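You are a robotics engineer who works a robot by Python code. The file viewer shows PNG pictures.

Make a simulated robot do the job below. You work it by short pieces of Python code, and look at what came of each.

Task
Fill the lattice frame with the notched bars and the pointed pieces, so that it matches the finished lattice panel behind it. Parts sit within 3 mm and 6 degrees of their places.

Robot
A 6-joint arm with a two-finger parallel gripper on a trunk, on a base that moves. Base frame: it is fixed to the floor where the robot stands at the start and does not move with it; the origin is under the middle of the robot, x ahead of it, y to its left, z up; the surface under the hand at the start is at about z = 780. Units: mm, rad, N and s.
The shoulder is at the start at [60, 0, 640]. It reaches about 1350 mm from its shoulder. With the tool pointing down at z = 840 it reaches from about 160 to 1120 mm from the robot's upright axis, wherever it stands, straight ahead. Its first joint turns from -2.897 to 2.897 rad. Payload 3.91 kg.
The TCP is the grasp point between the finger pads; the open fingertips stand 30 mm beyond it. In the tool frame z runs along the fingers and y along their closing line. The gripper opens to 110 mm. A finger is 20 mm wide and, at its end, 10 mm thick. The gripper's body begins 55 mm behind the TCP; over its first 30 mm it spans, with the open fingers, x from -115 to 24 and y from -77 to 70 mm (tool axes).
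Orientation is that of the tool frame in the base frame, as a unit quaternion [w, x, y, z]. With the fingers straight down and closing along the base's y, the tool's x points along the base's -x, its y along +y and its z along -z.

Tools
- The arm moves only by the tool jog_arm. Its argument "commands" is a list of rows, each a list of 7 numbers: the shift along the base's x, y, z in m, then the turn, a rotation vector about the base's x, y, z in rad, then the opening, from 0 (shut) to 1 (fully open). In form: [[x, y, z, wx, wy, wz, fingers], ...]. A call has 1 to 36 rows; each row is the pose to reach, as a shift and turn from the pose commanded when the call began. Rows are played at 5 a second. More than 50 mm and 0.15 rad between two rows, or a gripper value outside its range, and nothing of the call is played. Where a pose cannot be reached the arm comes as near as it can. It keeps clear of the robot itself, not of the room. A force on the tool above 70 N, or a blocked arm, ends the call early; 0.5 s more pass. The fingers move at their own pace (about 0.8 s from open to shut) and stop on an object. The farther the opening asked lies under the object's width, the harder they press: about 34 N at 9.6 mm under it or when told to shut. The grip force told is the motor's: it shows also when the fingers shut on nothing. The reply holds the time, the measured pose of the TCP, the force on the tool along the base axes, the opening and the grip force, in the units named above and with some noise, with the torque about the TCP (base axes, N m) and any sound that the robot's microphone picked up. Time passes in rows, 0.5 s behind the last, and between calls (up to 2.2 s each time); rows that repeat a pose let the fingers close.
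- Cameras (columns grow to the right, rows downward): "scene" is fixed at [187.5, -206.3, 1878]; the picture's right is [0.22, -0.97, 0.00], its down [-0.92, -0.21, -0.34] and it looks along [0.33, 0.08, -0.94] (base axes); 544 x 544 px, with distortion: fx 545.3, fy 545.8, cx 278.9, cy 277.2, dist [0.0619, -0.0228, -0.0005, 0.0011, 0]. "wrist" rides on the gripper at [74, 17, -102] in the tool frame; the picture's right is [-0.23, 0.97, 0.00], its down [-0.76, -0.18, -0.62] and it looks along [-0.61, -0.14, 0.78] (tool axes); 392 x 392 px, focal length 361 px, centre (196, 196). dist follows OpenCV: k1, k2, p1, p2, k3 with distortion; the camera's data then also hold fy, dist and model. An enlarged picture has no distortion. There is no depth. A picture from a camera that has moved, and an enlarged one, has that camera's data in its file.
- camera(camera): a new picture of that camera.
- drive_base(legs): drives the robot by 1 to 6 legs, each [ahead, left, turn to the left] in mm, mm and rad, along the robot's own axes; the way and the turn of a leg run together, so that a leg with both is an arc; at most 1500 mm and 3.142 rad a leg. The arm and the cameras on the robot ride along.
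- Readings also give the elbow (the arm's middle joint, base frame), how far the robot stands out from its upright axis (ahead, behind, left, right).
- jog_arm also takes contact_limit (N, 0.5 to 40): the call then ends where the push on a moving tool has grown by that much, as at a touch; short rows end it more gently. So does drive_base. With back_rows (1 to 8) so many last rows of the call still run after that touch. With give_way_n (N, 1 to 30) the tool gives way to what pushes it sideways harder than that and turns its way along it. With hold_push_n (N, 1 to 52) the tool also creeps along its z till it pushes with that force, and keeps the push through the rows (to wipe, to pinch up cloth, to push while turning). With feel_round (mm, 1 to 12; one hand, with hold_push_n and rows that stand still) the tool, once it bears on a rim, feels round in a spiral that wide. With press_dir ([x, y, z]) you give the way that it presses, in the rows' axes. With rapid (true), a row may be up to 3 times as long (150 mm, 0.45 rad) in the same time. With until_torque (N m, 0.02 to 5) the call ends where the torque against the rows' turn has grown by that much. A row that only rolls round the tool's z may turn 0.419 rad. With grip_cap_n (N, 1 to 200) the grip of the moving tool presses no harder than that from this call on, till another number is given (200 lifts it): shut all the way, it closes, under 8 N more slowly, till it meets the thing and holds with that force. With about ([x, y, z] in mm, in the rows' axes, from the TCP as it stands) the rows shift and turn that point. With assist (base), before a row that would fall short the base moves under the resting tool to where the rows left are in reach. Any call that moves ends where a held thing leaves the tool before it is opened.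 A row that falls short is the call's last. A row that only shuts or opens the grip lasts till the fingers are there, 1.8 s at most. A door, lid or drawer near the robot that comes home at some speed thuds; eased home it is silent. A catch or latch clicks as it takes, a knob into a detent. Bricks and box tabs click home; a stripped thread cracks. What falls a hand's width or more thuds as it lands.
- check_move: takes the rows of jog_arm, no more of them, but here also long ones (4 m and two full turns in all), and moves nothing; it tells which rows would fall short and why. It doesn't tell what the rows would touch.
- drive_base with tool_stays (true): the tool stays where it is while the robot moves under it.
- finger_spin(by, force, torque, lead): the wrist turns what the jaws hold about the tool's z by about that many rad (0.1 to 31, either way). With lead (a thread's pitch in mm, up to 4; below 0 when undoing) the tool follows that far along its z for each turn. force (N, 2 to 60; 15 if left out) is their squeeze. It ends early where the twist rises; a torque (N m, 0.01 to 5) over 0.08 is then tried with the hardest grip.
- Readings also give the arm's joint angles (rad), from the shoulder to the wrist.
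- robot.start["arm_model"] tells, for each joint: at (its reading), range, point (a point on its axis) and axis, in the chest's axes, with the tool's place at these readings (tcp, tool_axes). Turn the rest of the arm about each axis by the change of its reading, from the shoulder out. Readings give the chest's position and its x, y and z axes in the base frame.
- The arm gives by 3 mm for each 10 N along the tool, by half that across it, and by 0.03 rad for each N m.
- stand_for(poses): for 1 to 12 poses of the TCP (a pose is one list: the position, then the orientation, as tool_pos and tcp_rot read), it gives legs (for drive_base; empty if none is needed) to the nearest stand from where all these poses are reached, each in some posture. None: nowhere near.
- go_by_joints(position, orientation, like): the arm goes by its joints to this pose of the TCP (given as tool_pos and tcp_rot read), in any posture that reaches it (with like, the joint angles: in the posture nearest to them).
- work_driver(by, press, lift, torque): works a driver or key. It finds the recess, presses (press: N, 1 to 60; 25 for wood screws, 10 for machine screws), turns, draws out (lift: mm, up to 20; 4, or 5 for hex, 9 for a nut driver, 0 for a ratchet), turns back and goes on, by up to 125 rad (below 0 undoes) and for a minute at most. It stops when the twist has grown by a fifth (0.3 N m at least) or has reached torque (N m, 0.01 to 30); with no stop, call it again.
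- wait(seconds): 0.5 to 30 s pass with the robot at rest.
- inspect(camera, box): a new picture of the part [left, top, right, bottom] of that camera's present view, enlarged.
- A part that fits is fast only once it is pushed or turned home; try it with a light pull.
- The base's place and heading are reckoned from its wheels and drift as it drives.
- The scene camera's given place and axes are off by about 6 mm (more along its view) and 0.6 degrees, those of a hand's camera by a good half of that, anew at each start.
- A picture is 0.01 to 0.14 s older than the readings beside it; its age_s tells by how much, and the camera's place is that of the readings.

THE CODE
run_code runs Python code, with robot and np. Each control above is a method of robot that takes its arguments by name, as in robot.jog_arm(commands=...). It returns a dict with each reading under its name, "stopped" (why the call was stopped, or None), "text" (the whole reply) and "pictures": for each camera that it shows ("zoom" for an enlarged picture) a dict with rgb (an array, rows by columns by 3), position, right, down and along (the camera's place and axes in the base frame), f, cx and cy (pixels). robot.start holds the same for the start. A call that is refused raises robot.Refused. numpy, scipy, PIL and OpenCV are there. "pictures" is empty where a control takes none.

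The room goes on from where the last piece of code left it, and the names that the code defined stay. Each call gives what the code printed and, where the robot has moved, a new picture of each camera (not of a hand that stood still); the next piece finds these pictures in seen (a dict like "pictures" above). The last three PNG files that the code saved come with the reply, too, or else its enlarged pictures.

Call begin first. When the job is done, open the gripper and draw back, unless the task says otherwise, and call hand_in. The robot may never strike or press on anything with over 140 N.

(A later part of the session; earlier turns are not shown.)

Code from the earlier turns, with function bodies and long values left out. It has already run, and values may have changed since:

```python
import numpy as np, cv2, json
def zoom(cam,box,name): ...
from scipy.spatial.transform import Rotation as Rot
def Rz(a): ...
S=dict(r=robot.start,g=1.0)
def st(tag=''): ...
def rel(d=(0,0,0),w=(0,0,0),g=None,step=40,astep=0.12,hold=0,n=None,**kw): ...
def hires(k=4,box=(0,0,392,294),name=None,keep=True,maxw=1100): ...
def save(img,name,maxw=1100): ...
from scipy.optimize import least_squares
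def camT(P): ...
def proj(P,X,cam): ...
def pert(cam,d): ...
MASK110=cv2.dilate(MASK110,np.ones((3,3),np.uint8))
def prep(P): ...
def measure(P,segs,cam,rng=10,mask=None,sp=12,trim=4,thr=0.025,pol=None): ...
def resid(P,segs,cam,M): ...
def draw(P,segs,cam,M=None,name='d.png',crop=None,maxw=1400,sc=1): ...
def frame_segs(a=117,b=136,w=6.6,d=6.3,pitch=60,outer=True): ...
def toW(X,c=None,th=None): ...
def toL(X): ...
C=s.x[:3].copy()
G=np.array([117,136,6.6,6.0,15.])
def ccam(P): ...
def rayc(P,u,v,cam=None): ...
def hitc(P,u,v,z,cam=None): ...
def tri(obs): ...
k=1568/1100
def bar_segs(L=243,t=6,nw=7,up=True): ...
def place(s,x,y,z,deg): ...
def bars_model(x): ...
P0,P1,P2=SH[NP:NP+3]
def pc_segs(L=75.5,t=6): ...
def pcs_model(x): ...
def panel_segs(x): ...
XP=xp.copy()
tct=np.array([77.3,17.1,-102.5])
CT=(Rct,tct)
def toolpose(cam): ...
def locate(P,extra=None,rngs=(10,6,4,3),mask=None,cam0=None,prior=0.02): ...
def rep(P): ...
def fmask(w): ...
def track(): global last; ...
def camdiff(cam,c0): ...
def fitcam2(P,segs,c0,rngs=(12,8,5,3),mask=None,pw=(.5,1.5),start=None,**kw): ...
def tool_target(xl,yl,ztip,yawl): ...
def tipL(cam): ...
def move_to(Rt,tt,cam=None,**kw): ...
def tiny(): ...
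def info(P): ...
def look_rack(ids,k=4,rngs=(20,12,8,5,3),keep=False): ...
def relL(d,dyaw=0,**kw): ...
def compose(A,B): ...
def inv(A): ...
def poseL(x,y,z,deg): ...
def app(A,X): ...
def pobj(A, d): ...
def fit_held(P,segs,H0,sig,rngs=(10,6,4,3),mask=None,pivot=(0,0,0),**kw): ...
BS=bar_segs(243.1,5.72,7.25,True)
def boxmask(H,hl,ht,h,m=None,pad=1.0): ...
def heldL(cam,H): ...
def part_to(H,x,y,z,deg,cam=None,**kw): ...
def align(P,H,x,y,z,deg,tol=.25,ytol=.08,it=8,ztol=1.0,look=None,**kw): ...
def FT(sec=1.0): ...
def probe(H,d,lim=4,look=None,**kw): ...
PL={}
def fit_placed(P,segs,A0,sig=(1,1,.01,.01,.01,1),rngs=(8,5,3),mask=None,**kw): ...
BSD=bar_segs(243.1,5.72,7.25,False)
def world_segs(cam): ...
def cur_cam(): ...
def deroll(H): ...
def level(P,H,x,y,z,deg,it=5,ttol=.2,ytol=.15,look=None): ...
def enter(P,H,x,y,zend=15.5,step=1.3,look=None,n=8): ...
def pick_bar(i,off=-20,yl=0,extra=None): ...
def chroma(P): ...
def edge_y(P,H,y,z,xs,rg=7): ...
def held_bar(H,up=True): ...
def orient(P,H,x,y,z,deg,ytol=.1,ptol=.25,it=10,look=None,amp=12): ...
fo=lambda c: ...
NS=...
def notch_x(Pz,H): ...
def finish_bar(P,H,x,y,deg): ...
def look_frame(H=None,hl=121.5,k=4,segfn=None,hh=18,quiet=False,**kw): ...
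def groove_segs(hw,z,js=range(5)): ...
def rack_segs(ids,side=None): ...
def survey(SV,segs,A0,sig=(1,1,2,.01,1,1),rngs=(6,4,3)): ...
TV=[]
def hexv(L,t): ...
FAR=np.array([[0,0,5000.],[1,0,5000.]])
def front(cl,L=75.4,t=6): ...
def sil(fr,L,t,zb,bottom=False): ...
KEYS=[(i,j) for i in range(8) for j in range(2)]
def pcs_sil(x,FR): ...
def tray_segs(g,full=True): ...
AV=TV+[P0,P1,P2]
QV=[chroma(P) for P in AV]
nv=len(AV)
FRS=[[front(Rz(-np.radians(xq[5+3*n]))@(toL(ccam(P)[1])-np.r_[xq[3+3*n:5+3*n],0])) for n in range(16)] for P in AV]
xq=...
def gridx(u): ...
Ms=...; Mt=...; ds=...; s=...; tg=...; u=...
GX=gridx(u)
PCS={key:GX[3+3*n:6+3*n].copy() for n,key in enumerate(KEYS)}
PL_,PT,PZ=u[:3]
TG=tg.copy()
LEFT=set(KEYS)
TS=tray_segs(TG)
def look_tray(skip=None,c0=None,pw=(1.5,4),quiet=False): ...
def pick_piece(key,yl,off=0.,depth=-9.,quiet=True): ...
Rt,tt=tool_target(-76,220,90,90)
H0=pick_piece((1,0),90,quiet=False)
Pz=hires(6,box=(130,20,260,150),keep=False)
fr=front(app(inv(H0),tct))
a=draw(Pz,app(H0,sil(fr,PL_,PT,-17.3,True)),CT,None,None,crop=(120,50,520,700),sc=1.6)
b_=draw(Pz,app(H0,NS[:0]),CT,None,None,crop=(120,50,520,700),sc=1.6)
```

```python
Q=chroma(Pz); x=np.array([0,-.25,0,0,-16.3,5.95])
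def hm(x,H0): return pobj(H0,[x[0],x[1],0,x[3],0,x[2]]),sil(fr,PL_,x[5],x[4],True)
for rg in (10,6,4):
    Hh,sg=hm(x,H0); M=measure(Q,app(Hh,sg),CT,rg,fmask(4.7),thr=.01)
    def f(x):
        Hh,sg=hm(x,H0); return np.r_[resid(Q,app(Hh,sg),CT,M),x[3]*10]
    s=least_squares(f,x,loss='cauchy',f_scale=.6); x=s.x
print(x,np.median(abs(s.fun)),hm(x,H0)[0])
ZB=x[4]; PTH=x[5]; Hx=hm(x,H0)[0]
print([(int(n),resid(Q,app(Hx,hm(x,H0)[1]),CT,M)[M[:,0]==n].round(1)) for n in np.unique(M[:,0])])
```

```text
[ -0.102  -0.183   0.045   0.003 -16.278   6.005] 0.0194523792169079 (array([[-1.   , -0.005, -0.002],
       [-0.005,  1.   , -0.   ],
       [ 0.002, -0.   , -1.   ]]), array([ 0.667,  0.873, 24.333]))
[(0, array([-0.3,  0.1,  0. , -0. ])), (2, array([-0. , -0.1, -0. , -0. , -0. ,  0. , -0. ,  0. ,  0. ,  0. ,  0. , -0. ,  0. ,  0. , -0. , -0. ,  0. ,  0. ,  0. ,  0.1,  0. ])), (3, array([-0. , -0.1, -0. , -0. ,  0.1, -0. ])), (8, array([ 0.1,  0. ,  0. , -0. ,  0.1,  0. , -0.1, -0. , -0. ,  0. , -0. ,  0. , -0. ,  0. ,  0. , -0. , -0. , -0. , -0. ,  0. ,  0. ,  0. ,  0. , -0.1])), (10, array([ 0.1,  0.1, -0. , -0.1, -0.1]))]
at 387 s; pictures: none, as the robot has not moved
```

```python
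def held_piece(H0):
    Pz=hires(6,box=(130,20,260,150),keep=False); S['Pz']=Pz
    fr=front(app(inv(H0),tct)); sg=sil(fr,PL_,6.0,-16.28,True)
    return fit_held(chroma(Pz),sg,H0,(1.5,1.5,.01,.3,.01,.5),rngs=(14,8,5,4),thr=.008)
def grid_segs(cam):
    fs=frame_segs(*G[:4]); fs=fs[[n for n in range(len(fs)) if n%14 in(0,1,2,3,13)]]
    o=[toW(fs)]
    for i in range(6):
        s=BS if i<3 else np.array([[(a,y,0),(a+52,y,0)] for a in(-116,-56,4,64) for y in(-2.86,2.86)],float)
        s=s[abs(s[:,0,0]-s[:,1,0])>10]
        p=PL[i].copy(); p[2]=0; o.append(app(poseL(*p),s))
    return np.concatenate(o)
def lineX(c,y):   # centre x of the wall at grid line c (-120..120) at lateral place y
    if abs(c)==120: return np.sign(c)*(G[0]+3)
    p=PL[(c+60)//60]; return p[0]-(y-p[1])*np.tan(np.radians(p[3]-90))
def lineY(c,x):
    if abs(c)==120: return np.sign(c)*(G[0]+3)
    p=PL[{60:3,0:4,-60:5}[c]]; return p[1]+(x-p[0])*np.tan(np.radians(p[3]))
def cell(cx,cy):
    s=int(np.sign(cx*cy))*(1 if abs(cx)==abs(cy) else -1)
    cs=[]
    for e in(-1,1):
        gx,gy=cx+30*e,cy+30*e*s
        cs.append([lineX(gx,gy)-3*e,lineY(gy,gx)-3*e*s])
    cs=np.array(cs); d=cs[1]-cs[0]
    return cs.mean(0),np.degrees(np.arctan2(d[1],d[0])),np.linalg.norm(d)
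for cx in(90,30,-30,-90): print([(cell(cx,cy)[0].round(1).tolist(),round(cell(cx,cy)[1],1),round(cell(cx,cy)[2],1)) for cy in(90,30,-30,-90)])
def lookp(H=None,quiet=False): return look_frame(H,hl=37.7,segfn=grid_segs,quiet=quiet)
H=held_piece(H0)
c,deg,_=cell(-30,-30)
part_to(H,c[0],c[1],60,deg); part_to(H,c[0],c[1],30,deg,hold=2); P=lookp(H)
P,ok=orient(P,H,c[0],c[1],28,deg,ytol=.32,ptol=.45,look=lookp,amp=5); print(ok)
P,ok=align(P,H,c[0],c[1],19.5,deg,tol=.4,ytol=.7,look=lookp); print(ok)
draw(P,np.concatenate([P['segs'],app(compose(toolpose(P['cam']),H),sil(fr,PL_,6,-16.28,True))]),P['cam'],None,'d1.png',maxw=1100);
```

```text
[([90.0, 89.9], np.float64(45.1), np.float64(76.9)), ([90.0, 29.7], np.float64(-44.9), np.float64(76.6)), ([90.1, -30.2], np.float64(44.8), np.float64(76.1)), ([90.1, -90.1], np.float64(-45.1), np.float64(76.5))]
[([29.9, 89.9], np.float64(-45.3), np.float64(76.6)), ([30.0, 29.7], np.float64(45.0), np.float64(76.2)), ([30.1, -30.1], np.float64(-44.8), np.float64(76.3)), ([30.1, -90.1], np.float64(45.1), np.float64(76.5))]
[([-30.1, 89.9], np.float64(45.2), np.float64(76.8)), ([-30.0, 29.7], np.float64(-44.9), np.float64(76.4)), ([-30.0, -30.2], np.float64(45.0), np.float64(76.4)), ([-30.0, -90.2], np.float64(-44.9), np.float64(76.3))]
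[([-90.1, 89.9], np.float64(-45.2), np.float64(76.7)), ([-90.1, 29.8], np.float64(44.9), np.float64(76.2)), ([-90.1, -30.2], np.float64(-45.0), np.float64(76.6)), ([-90.1, -90.2], np.float64(44.9), np.float64(76.4))]
held d [-0.102 -0.184  0.     0.02  -0.     0.047] n 60 med 0.03 in 1.00 t [ 0.67  0.87 24.33] axis [-1.    -0.005  0.002]
part [-31.97 -30.59  28.76] yaw 45.03 pr [ 0.28 -0.18] n 657 med 0.28 in 0.94 dd [ 0.6 -0.8 -0.7  0.1  0.1 -0.1]
True
part [-29.84 -30.93  19.74] yaw 45.05 pr [ 0.24 -0.19] n 645 med 0.30 in 0.94 dd [-0.2 -0.9 -0.9 -0.4 -0.  -0.4]
part [-30.08 -30.83  19.9 ] yaw 45.05 pr [ 0.26 -0.21] n 649 med 0.30 in 0.93 dd [-0.2 -0.9 -1.  -0.4 -0.1 -0.5]
part [-30.41 -30.5   19.74] yaw 45.06 pr [ 0.27 -0.22] n 641 med 0.28 in 0.92 dd [ 0.2 -0.8  0.4 -0.1 -0.1 -0.4]
part [-29.71 -30.    19.53] yaw 45.06 pr [ 0.26 -0.21] n 638 med 0.29 in 0.94 dd [-0.  -0.3  0.6 -0.1  0.2 -0.1]
True
at 392 s; pictures: scene, wrist, d1.png
```

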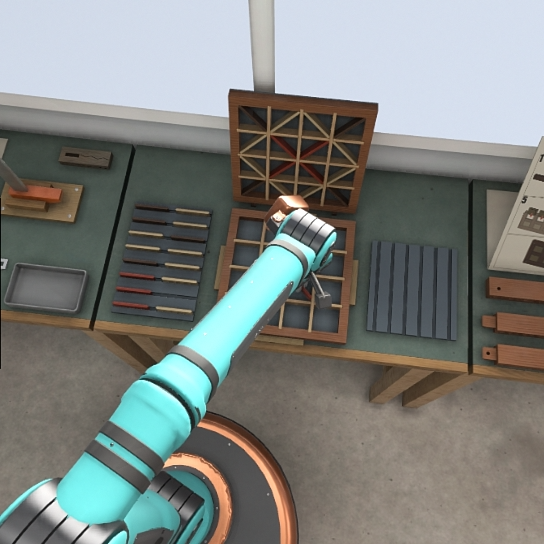

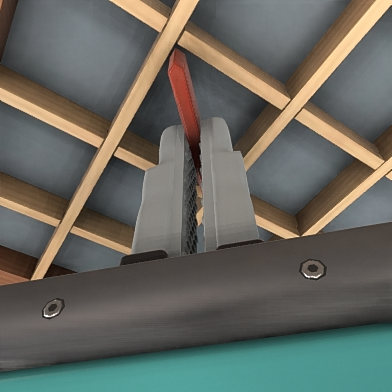

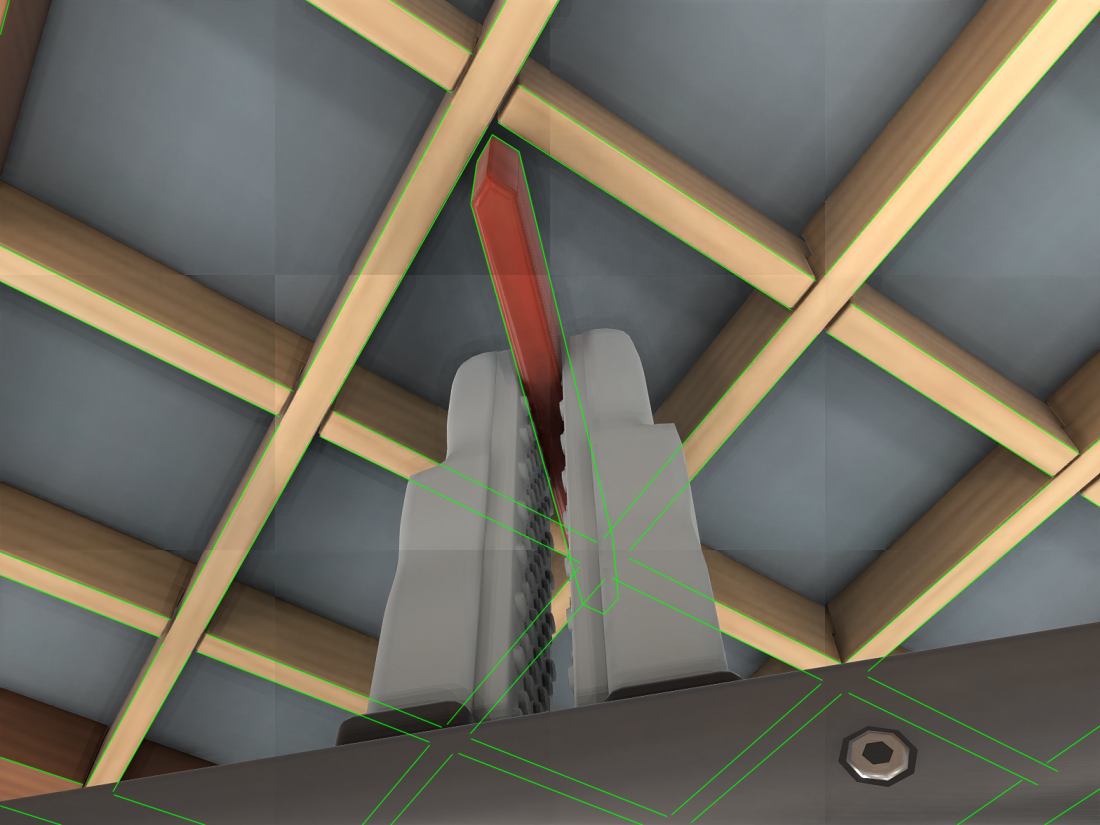

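```python
P,ok=enter(P,H,c[0],c[1],zend=14.5,look=lookp); print(ok)
if ok:
    P=probe(H,(*((c-P['hp'][:2])*.4),-7),look=lookp)
    if not P['stop']: P=probe(H,(*((c-P['hp'][:2])*.4),.5-P['hp'][2]),look=lookp)
    if not P['stop']: P=probe(H,(*((c-P['hp'][:2])*.4),-2.2-P['hp'][2]),look=lookp)
draw(P,P['segs'],P['cam'],None,'d1.png',maxw=800);
```

```text
F [ 0.1 -0.6 -0.1] T [-0.01 -0.01 -0.02] part [-30.14 -29.64  18.1 ] yaw 45.06 pr [ 0.26 -0.21] n 639 med 0.28 in 0.95 dd [ 0.2 -0.4 -0.2 -0.2 -0.1 -0.2]
F [-0.1  0.2  0. ] T [-0.   -0.02  0.  ] part [-30.61 -29.99  16.7 ] yaw 45.04 pr [ 0.26 -0.22] n 634 med 0.30 in 0.94 dd [-0.8 -0.   0.2  0.1 -0.  -0.4]
F [-0.1  0.3 -0.1] T [ 0.01 -0.01  0.02] part [-29.81 -30.52  15.45] yaw 45.04 pr [ 0.29 -0.22] n 622 med 0.25 in 0.91 dd [-0.7  0.2  0.  -0.1  0.   0. ]
F [ 0.1 -0.1 -0.3] T [-0.01  0.02  0.  ] part [-30.48 -29.91  13.9 ] yaw 45.08 pr [ 0.37 -0.22] n 630 med 0.37 in 0.85 dd [-0.9  0.9 -0.5 -0.2  0.4 -0.5]
True
stop False F [-0.1  0.2 -0.1] T [-0.01  0.02  0.02] part [-30.55 -29.97   6.69] yaw 45.07 pr [ 0.32 -0.19] n 604 med 0.30 in 0.82 dd [ 0.1 -0.8 -0.  -0.2  0.1 -0.3]
stop False F [ 0.4 -0.3 -0.2] T [-0.02  0.02  0.01] part [-30.43 -29.85   0.68] yaw 45.06 pr [ 0.41 -0.23] n 585 med 0.29 in 0.78 dd [-0.3 -1.   0.8 -0.7  0.4 -0.2]
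stop True F [0.1 0.2 0.8] T [0.   0.01 0.03] part [-30.42 -30.1   -0.64] yaw 45.04 pr [ 0.3  -0.31] n 578 med 0.30 in 0.80 dd [ 1.  -1.   1.1 -0.2 -0.1 -0.4]
at 405 s; pictures: scene, wrist, d1.png
```

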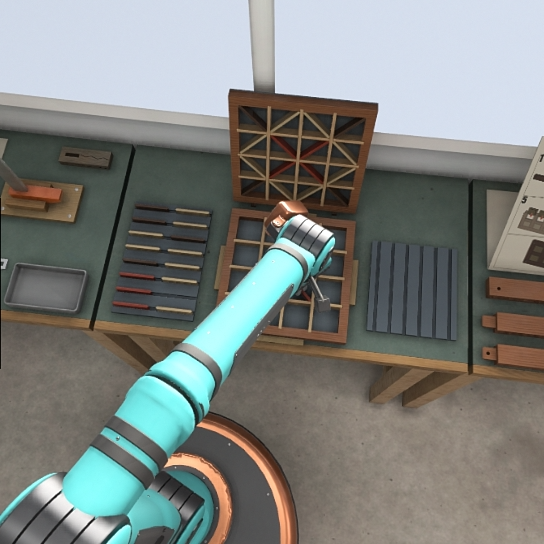

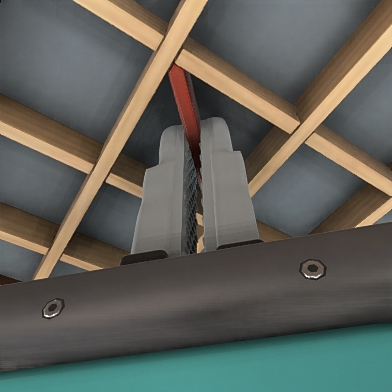

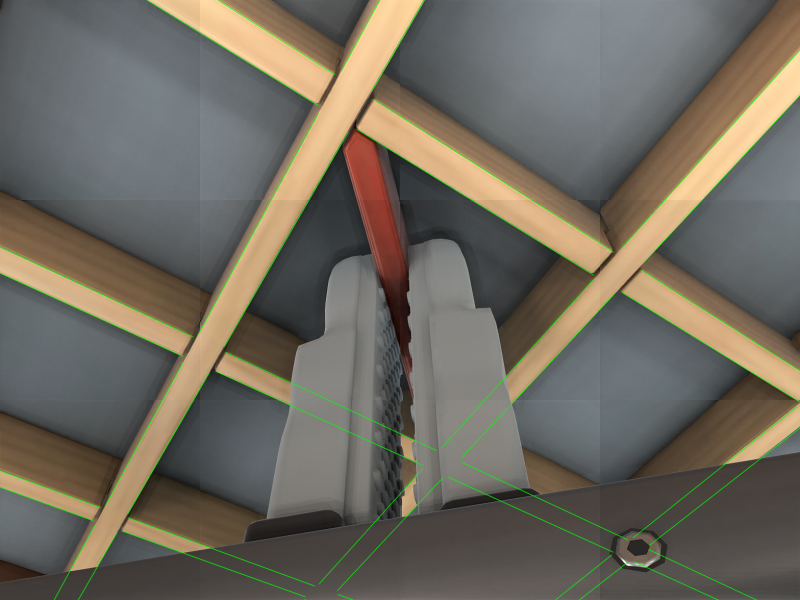

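```python
rel(g=13/110,hold=3); st()
zs=zoom('scene',[205,195,365,355],'z0.png')
c0=camT(zs); Cs=toW([0,0,0]); 
# shift the given scene camera so that the frame's far-right and near corners agree
obj=toW([(135,135,0),(135,-135,0),(-135,-135,0),(-135,135,0),(117,117,0),(117,-117,0),(-117,-117,0),(-117,117,0)]); img=np.array([(93,44),(513,89),(481,501),(27,450),(117,72),(482,111),(453,468),(62,424)])+.5
s=least_squares(lambda d:np.r_[(proj(zs,obj,pert(c0,d))-img).ravel(),d*np.array([.15,.15,.1,.5,.5,.5])],np.zeros(6)); SD=s.x; print(SD,abs(s.fun[:16]).max())
zh=zoom('scene',[285,255,355,325],'z1.png'); sc_=pert(camT(zh),SD)
Rv,tv=toolpose(P['cam'])
sg=[]
for z in(-100,-125):
    pts=[(x,y,z) for x,y in((60,0),(100,0),(100,40),(60,40),(60,0))]; sg+=[[pts[i],pts[i+1]] for i in range(4)]
sg+=[[(77,17,-102),(77,17,-125)]]
draw(zh,app((Rv,tv),np.array(sg,float)),sc_,None,'z1.png',sc=1.5);
```

```text
t 406.6 p [ 554.  -175.1  821.4] yaw 50.93 tilt [0.31  0.148] F [0.2, 0.4, 0.6] T [0.02, 0.01, 0.0] w 12.7 gf 0.1 stop None
[ 3.356  2.831  8.103 -1.022  1.207  1.532] 0.58972043674612
at 407 s; pictures: scene, wrist, z0.png, z1.png
```

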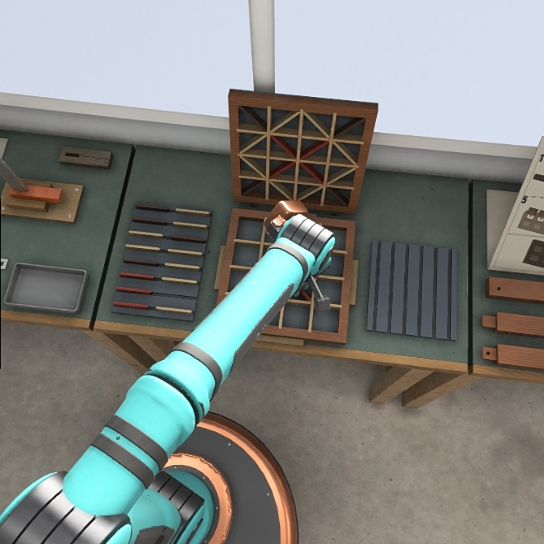

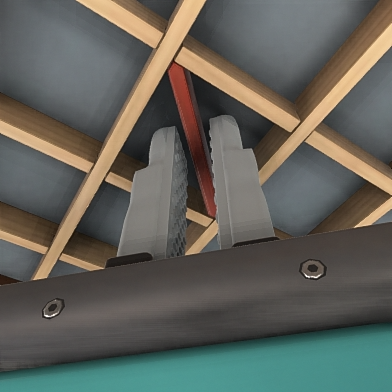

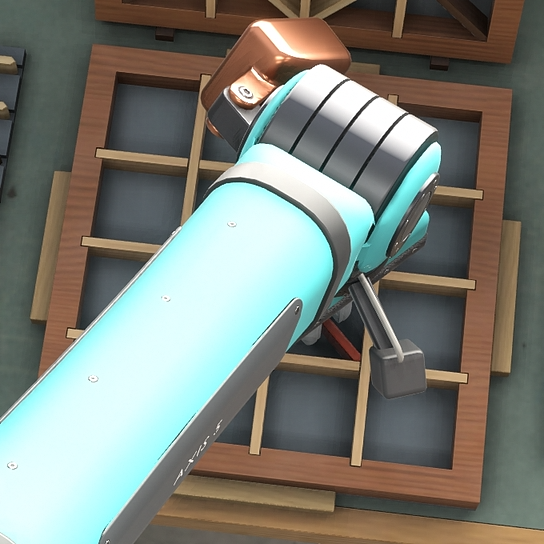

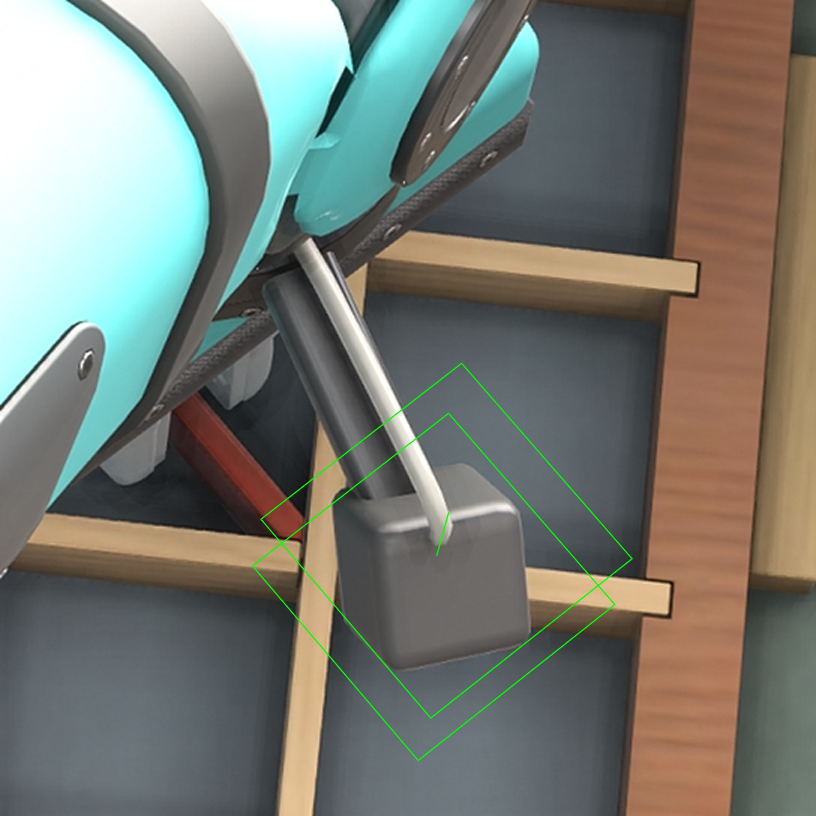

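```python
DONE={(-30,-30):(1,0)}
def toolL():
    return tipL(cur_cam())
def turn_to(x,y,z,yl,g=None,hold=1):
    # go to a local tip pose, turning the allowed way round
    y0=toolL()[1]
    if y0>170: y0-=360
    p0=toolL()[0]; n=int(abs(yl-y0)//140)+1
    for m in range(1,n+1):
        p=p0+(np.array([x,y,z])-p0)*m/n
        Rt,tt=tool_target(*p,y0+(yl-y0)*m/n); r=move_to(Rt,tt,g=g,hold=hold if m==n else 0); assert not r['stopped'],r['stopped']
def resurvey(yl,name=None):
    turn_to(-5,-95*np.sign(yl),170,yl,g=1,hold=2)
    P=look_frame(segfn=lambda c:toW(frame_segs(*G[:4])[[n for n in range(56) if n%14 in(0,1,2,3,13)]]),quiet=True)
    assert np.mean(abs(P['res'])<.8)>.7 and abs(P['dd']).max()<4,P['dd']
    for i in range(6):
        s=BS if i<3 else BSD; p=PL[i].copy(); p[2]=0
        o=survey([P],s,poseL(*p),sig=(.3,.5,.001,.001,.001,.3),rngs=(5,3))[0]; PL[i]=o
    print('bars',[round(PL[i][0]-(60*i-60),2) for i in range(3)],[round(PL[i][1]-(240-60*i),2) for i in range(3,6)],[round(PL[i][3]-90*(i<3),2) for i in range(6)],'med %.2f'%np.median(abs(P['res'])))
    if name: save(P['rgb'][:1100],name,700)
    return P
def release():
    rel(g=13/110,hold=3)
    r=rel((0,0,22),contact_limit=5); assert not r['stopped'],r['stopped']
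    rel((0,0,60))
    p=toolL()[0]
    if p[0]>10: relL((10-p[0],0,30))
def carry(H0,cx,cy,yl):
    c,deg,_=cell(cx,cy); deg=deg+round((yl-deg)/180)*180; assert abs(deg-yl)<2
    H=held_piece(H0)
    xs=min(c[0],25)
    r=part_to(H,xs,c[1],75,deg); assert not r['stopped']
    if xs<c[0]: part_to(H,c[0]-6,c[1],60,deg,hold=1)
    part_to(H,c[0],c[1],32,deg,hold=2,contact_limit=5 if cx>0 else None) if cx>0 else part_to(H,c[0],c[1],32,deg,hold=2)
    assert not S['r']['stopped']
    return H,c,deg
def insert(H,c,deg):
    lq=lambda H:lookp(H,quiet=True)
    P=lookp(H); assert np.mean(abs(P['res'])<.8)>.6 and abs(P['dd']).max()<5
    P,ok=orient(P,H,c[0],c[1],29,deg,ytol=.35,ptol=.45,look=lq,amp=3)
    if not ok: return P,'orient'
    P,ok=align(P,H,c[0],c[1],19.3,deg,tol=.45,ytol=.7,look=lq,ztol=1.1)
    print('aligned',(P['hp']-np.r_[c,0]).round(2),round((P['hy']-deg+180)%360-180,2),P['ht'].round(2))
    for i in range(8):
        e=c-P['hp'][:2]; relL((*(e*.4),-1.5),hold=1); F,T=FT(.6); P=lq(H)
        if F[2]>2 or np.hypot(*T[:2])>.16: print('touch',F.round(1),T.round(2),(P['hp']-np.r_[c,0]).round(2)); return P,'rim'
        if P['hp'][2]<14.3: break
    for zt in(6,.6):
        r=relL((*((c-P['hp'][:2])*.4),zt-P['hp'][2]),contact_limit=4,step=2); P=lq(H)
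        if r['stopped'] and P['hp'][2]>.2: print('stopped at',(P['hp']-np.r_[c,0]).round(2),FT()); return P,'stuck'
    r=relL((*((c-P['hp'][:2])*.4),-2.4-P['hp'][2]),contact_limit=4,step=1.5); F,T=FT(.6); P=lq(H)
    print('seated',(P['hp']-np.r_[c,0]).round(2),round((P['hy']-deg+180)%360-180,2),'F',F.round(1),'touch',bool(r['stopped']),'in %.2f'%np.mean(abs(P['res'])<.8))
    return P,('ok' if P['hp'][2]<0 and (r['stopped'] or F[2]>1) else 'high')
def cycle(key,cx,cy,yl,off=0.,name=None):
    global P,H,c,deg
    py=90*np.sign(yl)
    resurvey(py,name)
    p=PCS[key]; turn_to(p[0],p[1],110,py,g=18/110,hold=0)
    H0=pick_piece(key,py,off)
    H,c,deg=carry(H0,cx,cy,yl)
    P,s=insert(H,c,deg); print(key,(cx,cy),s)
    if s=='ok': DONE[(cx,cy)]=key; release()
    return s=='ok'
r=rel((0,0,22),contact_limit=5); rel((0,0,60))
cycle((1,1),30,30,45+0) if False else None
ok=cycle((1,1),-30,30,135,name='s1.png')
if ok: resurvey(90,'s2.png')
```

```text
bars [np.float64(-0.11), np.float64(0.21), np.float64(-0.03)] [np.float64(-0.32), np.float64(-0.02), np.float64(-0.06)] [np.float64(0.04), np.float64(0.03), np.float64(0.13), np.float64(0.01), np.float64(-0.08), np.float64(0.11)] med 0.08
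tip [-76.63 310.46  -9.02] yaw 90.415 tilt [-0.04  0.2 ] n 231 med 0.14 in 0.90 dd [-0.6  1.7  0.5 -0.1 -0.1  0.2]
tip [-76.38 310.41  -9.23] yaw 90.125 tilt [-0.05  0.24] n 207 med 0.39 in 0.79 dd [ 0.1 -0.2  0.2 -0.1 -0.6  0.8]
w 4.8 H0 [ 0.98  0.3  24.11] [-1.    -0.001  0.004]
held d [-0.075  0.6   -0.    -0.342 -0.    -0.167] n 61 med 0.04 in 1.00 t [ 1.05  0.9  24.11] axis [-1.    -0.004  0.004]
part [-28.77  31.89  31.97] yaw 135.35 pr [-0.03 -0.03] n 607 med 0.36 in 0.92 dd [ 0.2 -1.   0.5  0.1  0.2 -0.4]
aligned [ 0.2   0.22 19.57] 0.03 [-0.05  0.03]
seated [-0.67 -0.14 -1.24] -0.05 F [1.  0.8 0.2] touch True in 0.81
(1, 1) (-30, 30) ok
bars [np.float64(-0.5), np.float64(0.2), np.float64(-0.04)] [np.float64(-0.24), np.float64(-0.38), np.float64(-0.05)] [np.float64(-0.02), np.float64(0.03), np.float64(0.12), np.float64(-0.05), np.float64(0.02), np.float64(0.1)] med 0.09
at 440 s; pictures: scene, wrist, s1.png, s2.png
```

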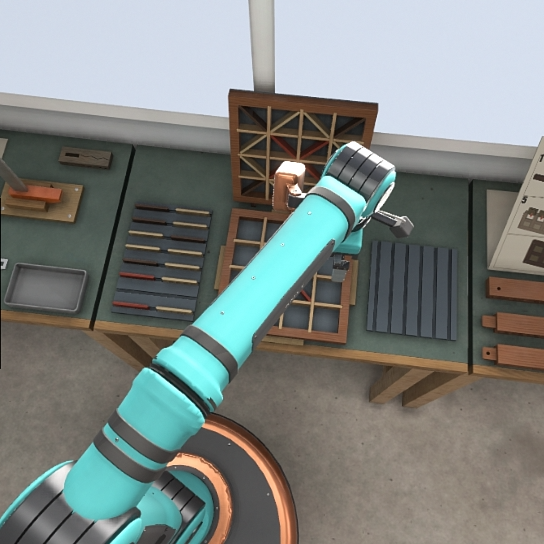

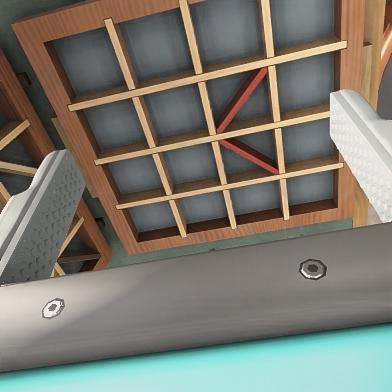

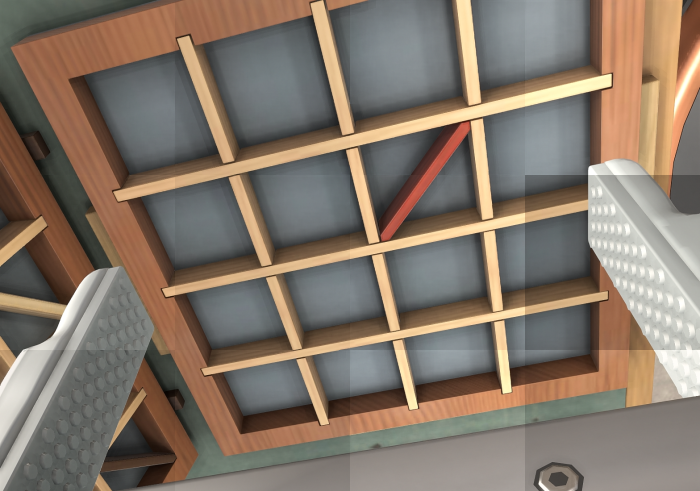

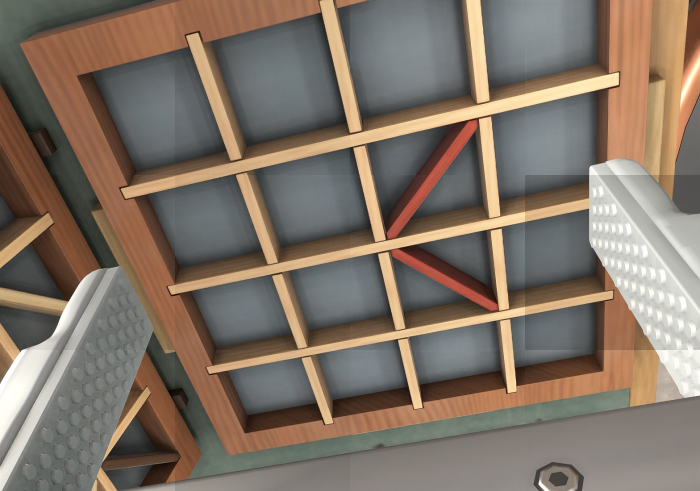

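```python
ok=cycle((2,1),30,-30,135)
if ok: ok=cycle((0,1),30,30,-135)
if ok: resurvey(90,'s2.png')
else: save(P['rgb'],'s2.png',900)
```

```text
bars [np.float64(-0.5), np.float64(0.2), np.float64(-0.03)] [np.float64(-0.24), np.float64(-0.37), np.float64(-0.04)] [np.float64(-0.03), np.float64(0.03), np.float64(0.12), np.float64(-0.05), np.float64(0.02), np.float64(0.1)] med 0.08
tip [-43.56 310.13  -7.95] yaw 90.224 tilt [0.26 0.08] n 279 med 0.23 in 0.88 dd [-0.1  0.8  0.8 -0.2 -0.1 -0.1]
tip [-43.59 309.27  -8.05] yaw 90.227 tilt [0.22 0.07] n 262 med 0.20 in 0.86 dd [-0.3 -0.7 -0.4  0.1  0.1  0.1]
w 4.7 H0 [-0.16  1.05 25.29] [-1.    -0.003  0.001]
held d [-0.444 -0.191  0.     0.285  0.    -0.09 ] n 58 med 0.04 in 1.00 t [ 0.29  0.86 25.29] axis [-1.    -0.005  0.001]
part [ 31.45 -30.04  33.85] yaw 135.30 pr [ 0.07 -0.03] n 683 med 0.22 in 0.97 dd [-1.3  0.7  1.5 -0.6  0.1  0.1]
aligned [ 0.35 -0.02 18.82] 0.13 [ 0.05 -0.04]
seated [-0.58  0.31 -2.24] 0.23 F [ 0.1 -0.   1.1] touch True in 0.73
(2, 1) (30, -30) ok
bars [np.float64(-0.49), np.float64(-0.46), np.float64(0.35)] [np.float64(-0.26), np.float64(0.11), np.float64(-0.17)] [np.float64(0.01), np.float64(0.01), np.float64(0.0), np.float64(-0.05), np.float64(0.14), np.float64(0.01)] med 0.10
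tip [-107.53  309.56  -10.08] yaw -89.432 tilt [-0.13  0.04] n 181 med 0.29 in 0.85 dd [ 0.2 -0.5 -0.5  0.1  0.1  0.3]
tip [-107.72  309.56  -10.18] yaw -89.437 tilt [-0.13  0.04] n 161 med 0.31 in 0.92 dd [-0.2 -0.   0.1  0.   0.   0. ]
w 4.7 H0 [ 1.21  0.63 23.17] [-1.    -0.009 -0.001]
held d [-0.049  0.255 -0.    -0.025 -0.     0.218] n 61 med 0.06 in 1.00 t [ 1.26  0.89 23.17] axis [-1.    -0.005 -0.001]
part [28.84 29.08 31.31] yaw -135.82 pr [-0.34  0.18] n 651 med 0.28 in 0.94 dd [ 1.  -1.3  0.7 -0.1 -0.2  0.1]
aligned [ 0.3  -0.   19.51] -0.11 [-0.28  0.08]
stopped at [-0.44 -0.33  7.29] (array([ 1.328,  0.117, -0.7  ]), array([ 0.055, -0.056,  0.02 ]))
(0, 1) (30, 30) stuck
at 503 s; pictures: scene, wrist, s2.png
```

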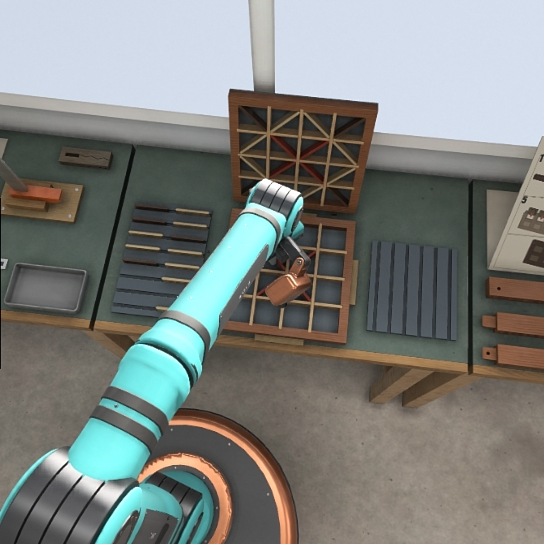

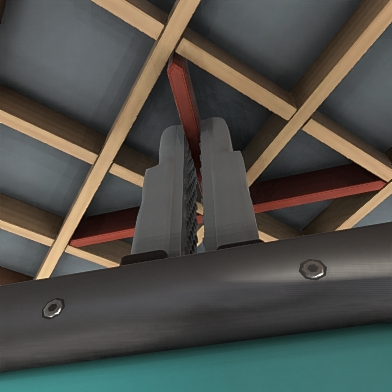

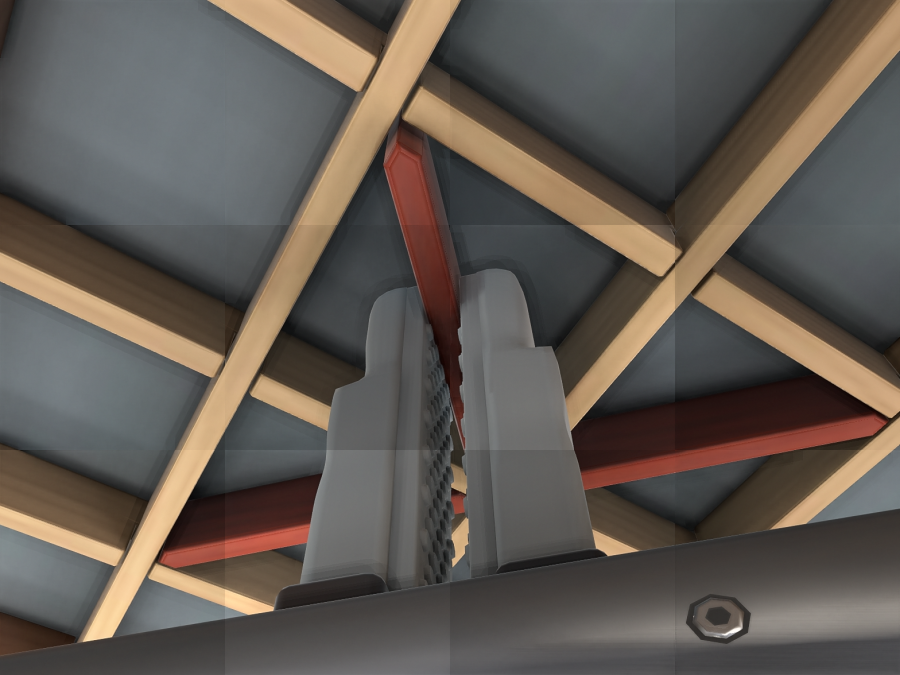

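```python
def lower(P,H,c,deg):
    lq=lambda H:lookp(H,quiet=True)
    for tr in range(8):
        zt=6 if P['hp'][2]>9 else (.6 if P['hp'][2]>2 else -3.2)
        r=relL((*((c-P['hp'][:2])*.4),min(zt-P['hp'][2],-1.5)),contact_limit=5,step=1.5); z0=P['hp'][2]; P=lq(H)
        if r['stopped'] or zt<-1:
            F,T=FT(.6); print('  z',(P['hp']-np.r_[c,0]).round(2),'F',F.round(1),'stop',bool(r['stopped']))
            if P['hp'][2]<.1 and (r['stopped'] or F[2]>1.5) and zt<-1: 
                print('seated',round((P['hy']-deg+180)%360-180,2),'in %.2f'%np.mean(abs(P['res'])<.8)); return P,'ok'
            if F[2]>3.5 and P['hp'][2]>.1: return P,'stuck'
    return P,'stuck'
P,s=lower(P,H,c,deg); print(s)
if s=='ok':
    DONE[(30,30)]=(0,1); release(); resurvey(90,'s2.png')
```

```text
z [-0.57 -0.08 -1.42] F [ 0.8 -1.   4.9] stop False
seated -0.17 in 0.76
ok
bars [np.float64(-0.49), np.float64(-0.4), np.float64(0.33)] [np.float64(0.41), np.float64(0.13), np.float64(-0.15)] [np.float64(-0.02), np.float64(-0.01), np.float64(0.01), np.float64(0.02), np.float64(0.14), np.float64(0.01)] med 0.09
at 518 s; pictures: scene, wrist, s2.png
```

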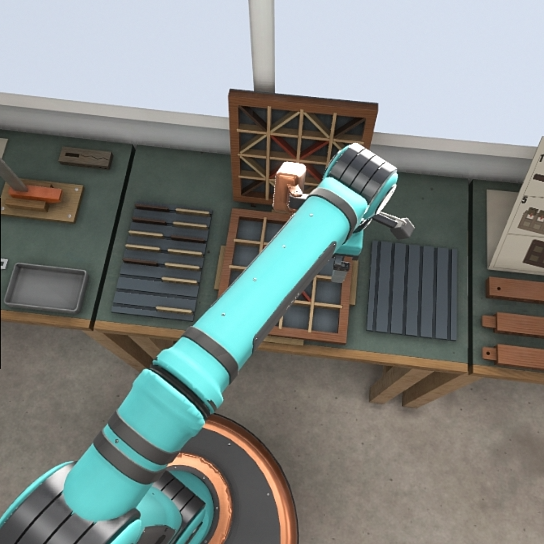

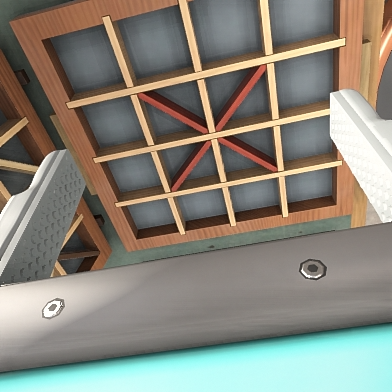

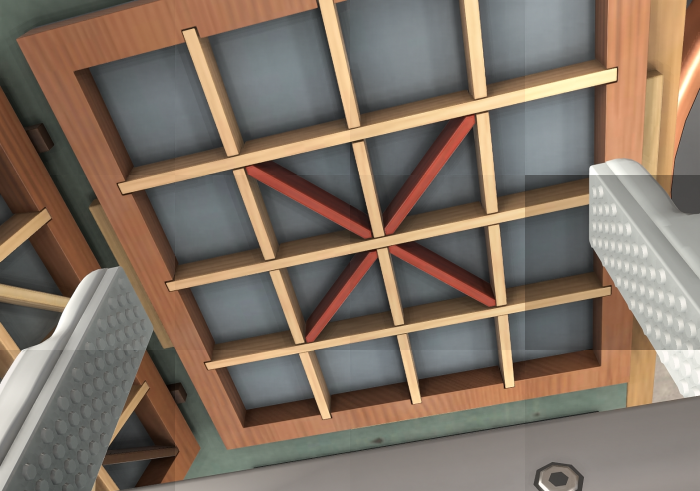

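```python
def insert(H,c,deg):
    lq=lambda H:lookp(H,quiet=True)
    P=lookp(H); assert np.mean(abs(P['res'])<.8)>.6 and abs(P['dd']).max()<5
    P,ok=orient(P,H,c[0],c[1],29,deg,ytol=.35,ptol=.45,look=lq,amp=3)
    if not ok: return P,'orient'
    P,ok=align(P,H,c[0],c[1],19.3,deg,tol=.42,ytol=.7,look=lq,ztol=1.1)
    print('aligned',(P['hp']-np.r_[c,0]).round(2),round((P['hy']-deg+180)%360-180,2),P['ht'].round(2))
    for i in range(8):
        e=c-P['hp'][:2]; relL((*(e*.4),-1.5),hold=1); F,T=FT(.6); P=lq(H)
        if F[2]>2 or np.hypot(*T[:2])>.16: print('touch',F.round(1),T.round(2),(P['hp']-np.r_[c,0]).round(2)); return P,'rim'
        if P['hp'][2]<14.3: break
    return lower(P,H,c,deg)
def batch(jobs):
    for j in jobs:
        if not cycle(*j): save(P['rgb'],'s2.png',900); return False
    resurvey(90,'s2.png'); return True
batch([((3,1),-90,-90,45),((0,0),-90,-30,-45)])
```

```text
bars [np.float64(-0.49), np.float64(-0.39), np.float64(0.33)] [np.float64(0.41), np.float64(0.13), np.float64(-0.15)] [np.float64(-0.02), np.float64(-0.01), np.float64(0.02), np.float64(0.01), np.float64(0.14), np.float64(0.01)] med 0.09
tip [-11.62 309.15  -8.97] yaw 90.514 tilt [-0.03  0.06] n 272 med 0.32 in 0.88 dd [-2.2  0.1  0.6 -0.1 -0.1  0.1]
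tip [-11.98 309.55  -9.18] yaw 90.513 tilt [-0.07  0.04] n 259 med 0.29 in 0.87 dd [0.3 0.2 0.4 0.1 0.1 0.1]
w 4.8 H0 [ 0.09  0.7  24.17] [-1.    -0.008  0.001]
held d [ 0.012  0.169 -0.    -0.057 -0.     0.164] n 55 med 0.05 in 1.00 t [ 0.08  0.86 24.17] axis [-1.    -0.005  0.001]
part [-91.31 -92.18  30.47] yaw 45.42 pr [ 0.48 -0.21] n 450 med 0.36 in 0.75 dd [ 0.9 -0.7  0.9 -0.9 -0.3 -0.2]
aligned [-0.02 -0.04 18.93] 0.24 [-0.05  0.24]
  z [-0.09  0.19 -1.62] F [ 0.6 -0.2  2.7] stop False
seated 0.25 in 0.69
(3, 1) (-90, -90) ok
bars [np.float64(-0.16), np.float64(-0.46), np.float64(0.35)] [np.float64(0.39), np.float64(0.08), np.float64(0.34)] [np.float64(0.16), np.float64(0.01), np.float64(-0.0), np.float64(0.01), np.float64(0.14), np.float64(-0.0)] med 0.10
tip [-108.25  219.28   -9.19] yaw -89.506 tilt [ 0.02 -0.22] n 175 med 0.18 in 0.91 dd [-0.5 -2.2  0.1  0.1  0.  -0. ]
tip [-108.37  219.16   -9.21] yaw -89.527 tilt [ 0.02 -0.22] n 147 med 0.22 in 0.93 dd [-0.1  0.1  0.1 -0.  -0.   0.1]
w 4.7 H0 [ 1.57  1.39 24.13] [-1.    -0.007  0.004]
held d [ 0.056 -0.517  0.     0.036  0.     0.083] n 61 med 0.03 in 1.00 t [ 1.52  0.87 24.13] axis [-1.    -0.006  0.004]
part [-92.27 -30.39  32.18] yaw -44.71 pr [-0.04  0.12] n 499 med 0.30 in 0.85 dd [-1.  -0.8  0.3 -0.5  0.  -0. ]
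aligned [-0.23  0.29 18.84] -0.07 [-0.08  0.13]
  z [ 0.3  -0.55 -1.35] F [0.4 0.2 0.9] stop True
seated -0.08 in 0.87
(0, 0) (-90, -30) ok
bars [np.float64(0.29), np.float64(-0.36), np.float64(0.33)] [np.float64(0.39), np.float64(0.13), np.float64(-0.39)] [np.float64(-0.02), np.float64(0.01), np.float64(0.02), np.float64(0.03), np.float64(0.14), np.float64(0.01)] med 0.09
at 587 s; pictures: scene, wrist, s2.png
```

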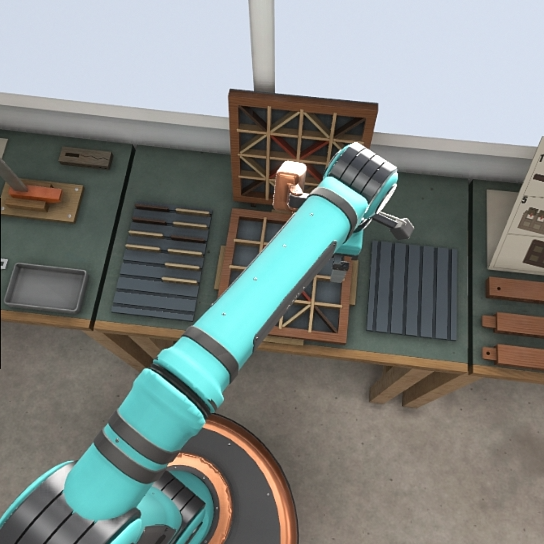

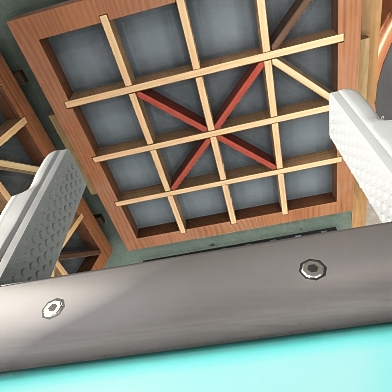

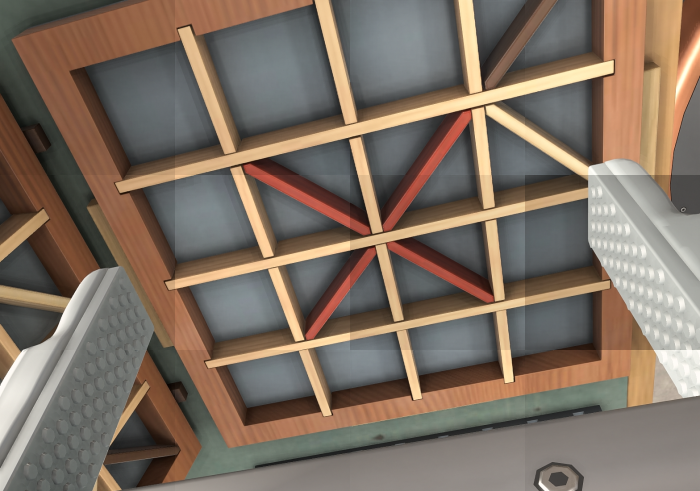

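```python
batch([((2,0),-90,30,45),((5,0),-90,90,-45)])
```

```text
bars [np.float64(0.28), np.float64(-0.37), np.float64(0.34)] [np.float64(0.39), np.float64(0.13), np.float64(-0.38)] [np.float64(-0.02), np.float64(0.01), np.float64(0.01), np.float64(0.02), np.float64(0.14), np.float64(0.01)] med 0.09
tip [-43.51 219.51  -9.17] yaw 90.571 tilt [ 0.03 -0.01] n 288 med 0.18 in 0.91 dd [-1.   0.7  0.3 -0.2 -0.3 -0.1]
tip [-43.69 219.44  -9.23] yaw 90.571 tilt [-0.02 -0.02] n 278 med 0.19 in 0.88 dd [ 0.1 -0.1 -0.   0.   0.1  0.1]
w 4.8 H0 [ 0.02  0.9  24.12] [-1.    -0.009 -0.   ]
held d [-0.111 -0.051  0.     0.059  0.     0.204] n 56 med 0.03 in 1.00 t [ 0.13  0.85 24.12] axis [-1.    -0.005 -0.   ]
part [-89.09  30.59  30.75] yaw 45.01 pr [ 0.09 -0.19] n 573 med 0.36 in 0.85 dd [-0.   0.1  1.8 -0.4  0.1 -0.1]
aligned [-0.14  0.05 20.01] -0.03 [ 0.08 -0.2 ]
  z [-0.26 -0.52 -0.93] F [0.1 0.2 0.3] stop True
seated 0.04 in 0.71
(2, 0) (-90, 30) ok
bars [np.float64(0.31), np.float64(-0.43), np.float64(0.35)] [np.float64(0.36), np.float64(-0.21), np.float64(-0.38)] [np.float64(0.01), np.float64(0.02), np.float64(0.0), np.float64(0.01), np.float64(0.11), np.float64(0.02)] med 0.11
tip [ 52.42 220.15  -8.34] yaw -89.715 tilt [-0.29  0.13] n 289 med 0.28 in 0.85 dd [-0.   0.1 -0.8 -0.1 -0.2 -0. ]
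tip [ 52.   220.17  -8.61] yaw -89.710 tilt [-0.33  0.13] n 261 med 0.27 in 0.89 dd [-0.3 -0.1  0.2 -0.  -0.1 -0.1]
w 4.6 H0 [ 0.76  0.96 24.73] [-1.    -0.004 -0.003]
held d [-0.107 -0.049 -0.    -0.469 -0.    -0.066] n 58 med 0.08 in 1.00 t [ 0.87  0.92 24.74] axis [-1.    -0.005 -0.003]
part [-90.46  89.48  29.59] yaw -44.38 pr [0.06 0.08] n 462 med 0.29 in 0.87 dd [-0.2 -0.5  0.6 -0.6  0.2  0.3]
aligned [-0.15 -0.02 19.61] 0.38 [0.07 0.05]
  z [ 0.13 -0.41 -0.91] F [ 0.1 -0.6  4.4] stop False
seated 0.38 in 0.80
(5, 0) (-90, 90) ok
bars [np.float64(0.31), np.float64(-0.36), np.float64(0.33)] [np.float64(0.17), np.float64(-0.17), np.float64(-0.36)] [np.float64(-0.02), np.float64(0.01), np.float64(0.02), np.float64(0.12), np.float64(0.11), np.float64(0.02)] med 0.09
at 651 s; pictures: scene, wrist, s2.png
```

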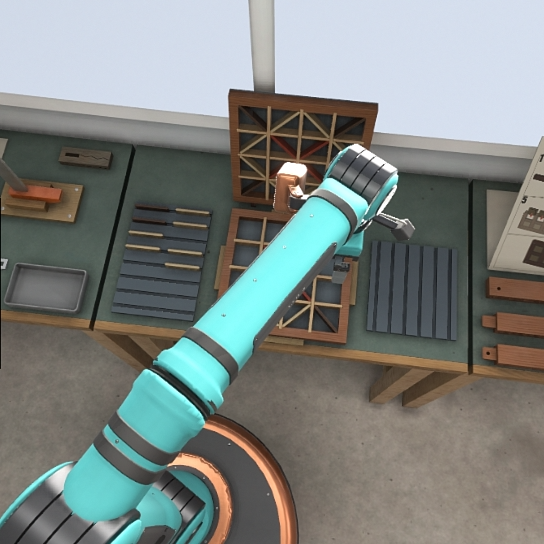

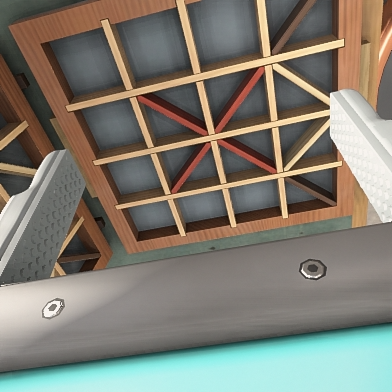

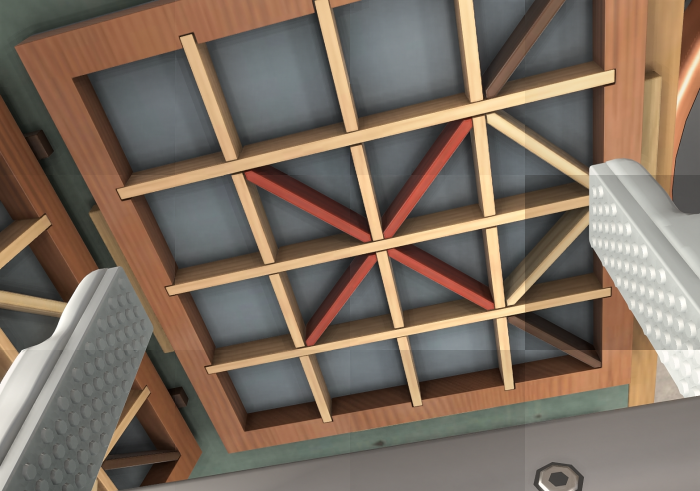

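```python
batch([((3,0),-30,90,45),((4,1),-30,-90,-45)])
```

```text
bars [np.float64(0.31), np.float64(-0.36), np.float64(0.33)] [np.float64(0.17), np.float64(-0.17), np.float64(-0.36)] [np.float64(-0.02), np.float64(0.01), np.float64(0.02), np.float64(0.13), np.float64(0.11), np.float64(0.02)] med 0.08
tip [-12.13 220.03  -8.78] yaw 90.154 tilt [0.2  0.09] n 271 med 0.31 in 0.87 dd [-1.1 -0.2  0.3 -0.1 -0.   0.2]
tip [-11.57 220.04  -8.87] yaw 90.153 tilt [0.16 0.09] n 262 med 0.29 in 0.84 dd [-0.6  0.1  0.2  0.   0.1  0.1]
w 5.0 H0 [ 0.58  1.   24.47] [-1.    -0.002  0.001]
held d [-0.074 -0.146  0.     0.169  0.    -0.162] n 59 med 0.04 in 1.00 t [ 0.66  0.85 24.47] axis [-1.    -0.005  0.001]
part [-30.08  91.39  33.66] yaw 45.59 pr [-0.33  0.04] n 528 med 0.23 in 0.92 dd [-1.5  0.4  0.7 -0.1 -0.2 -0.3]
aligned [-0.03 -0.13 18.86] 0.15 [-0.35  0.05]
touch [0.4 1.9 5.2] [-0.04  0.14 -0.02] [ 0.24 -0.37 15.51]
(3, 0) (-30, 90) rim
at 668 s; pictures: scene, wrist, s2.png
```

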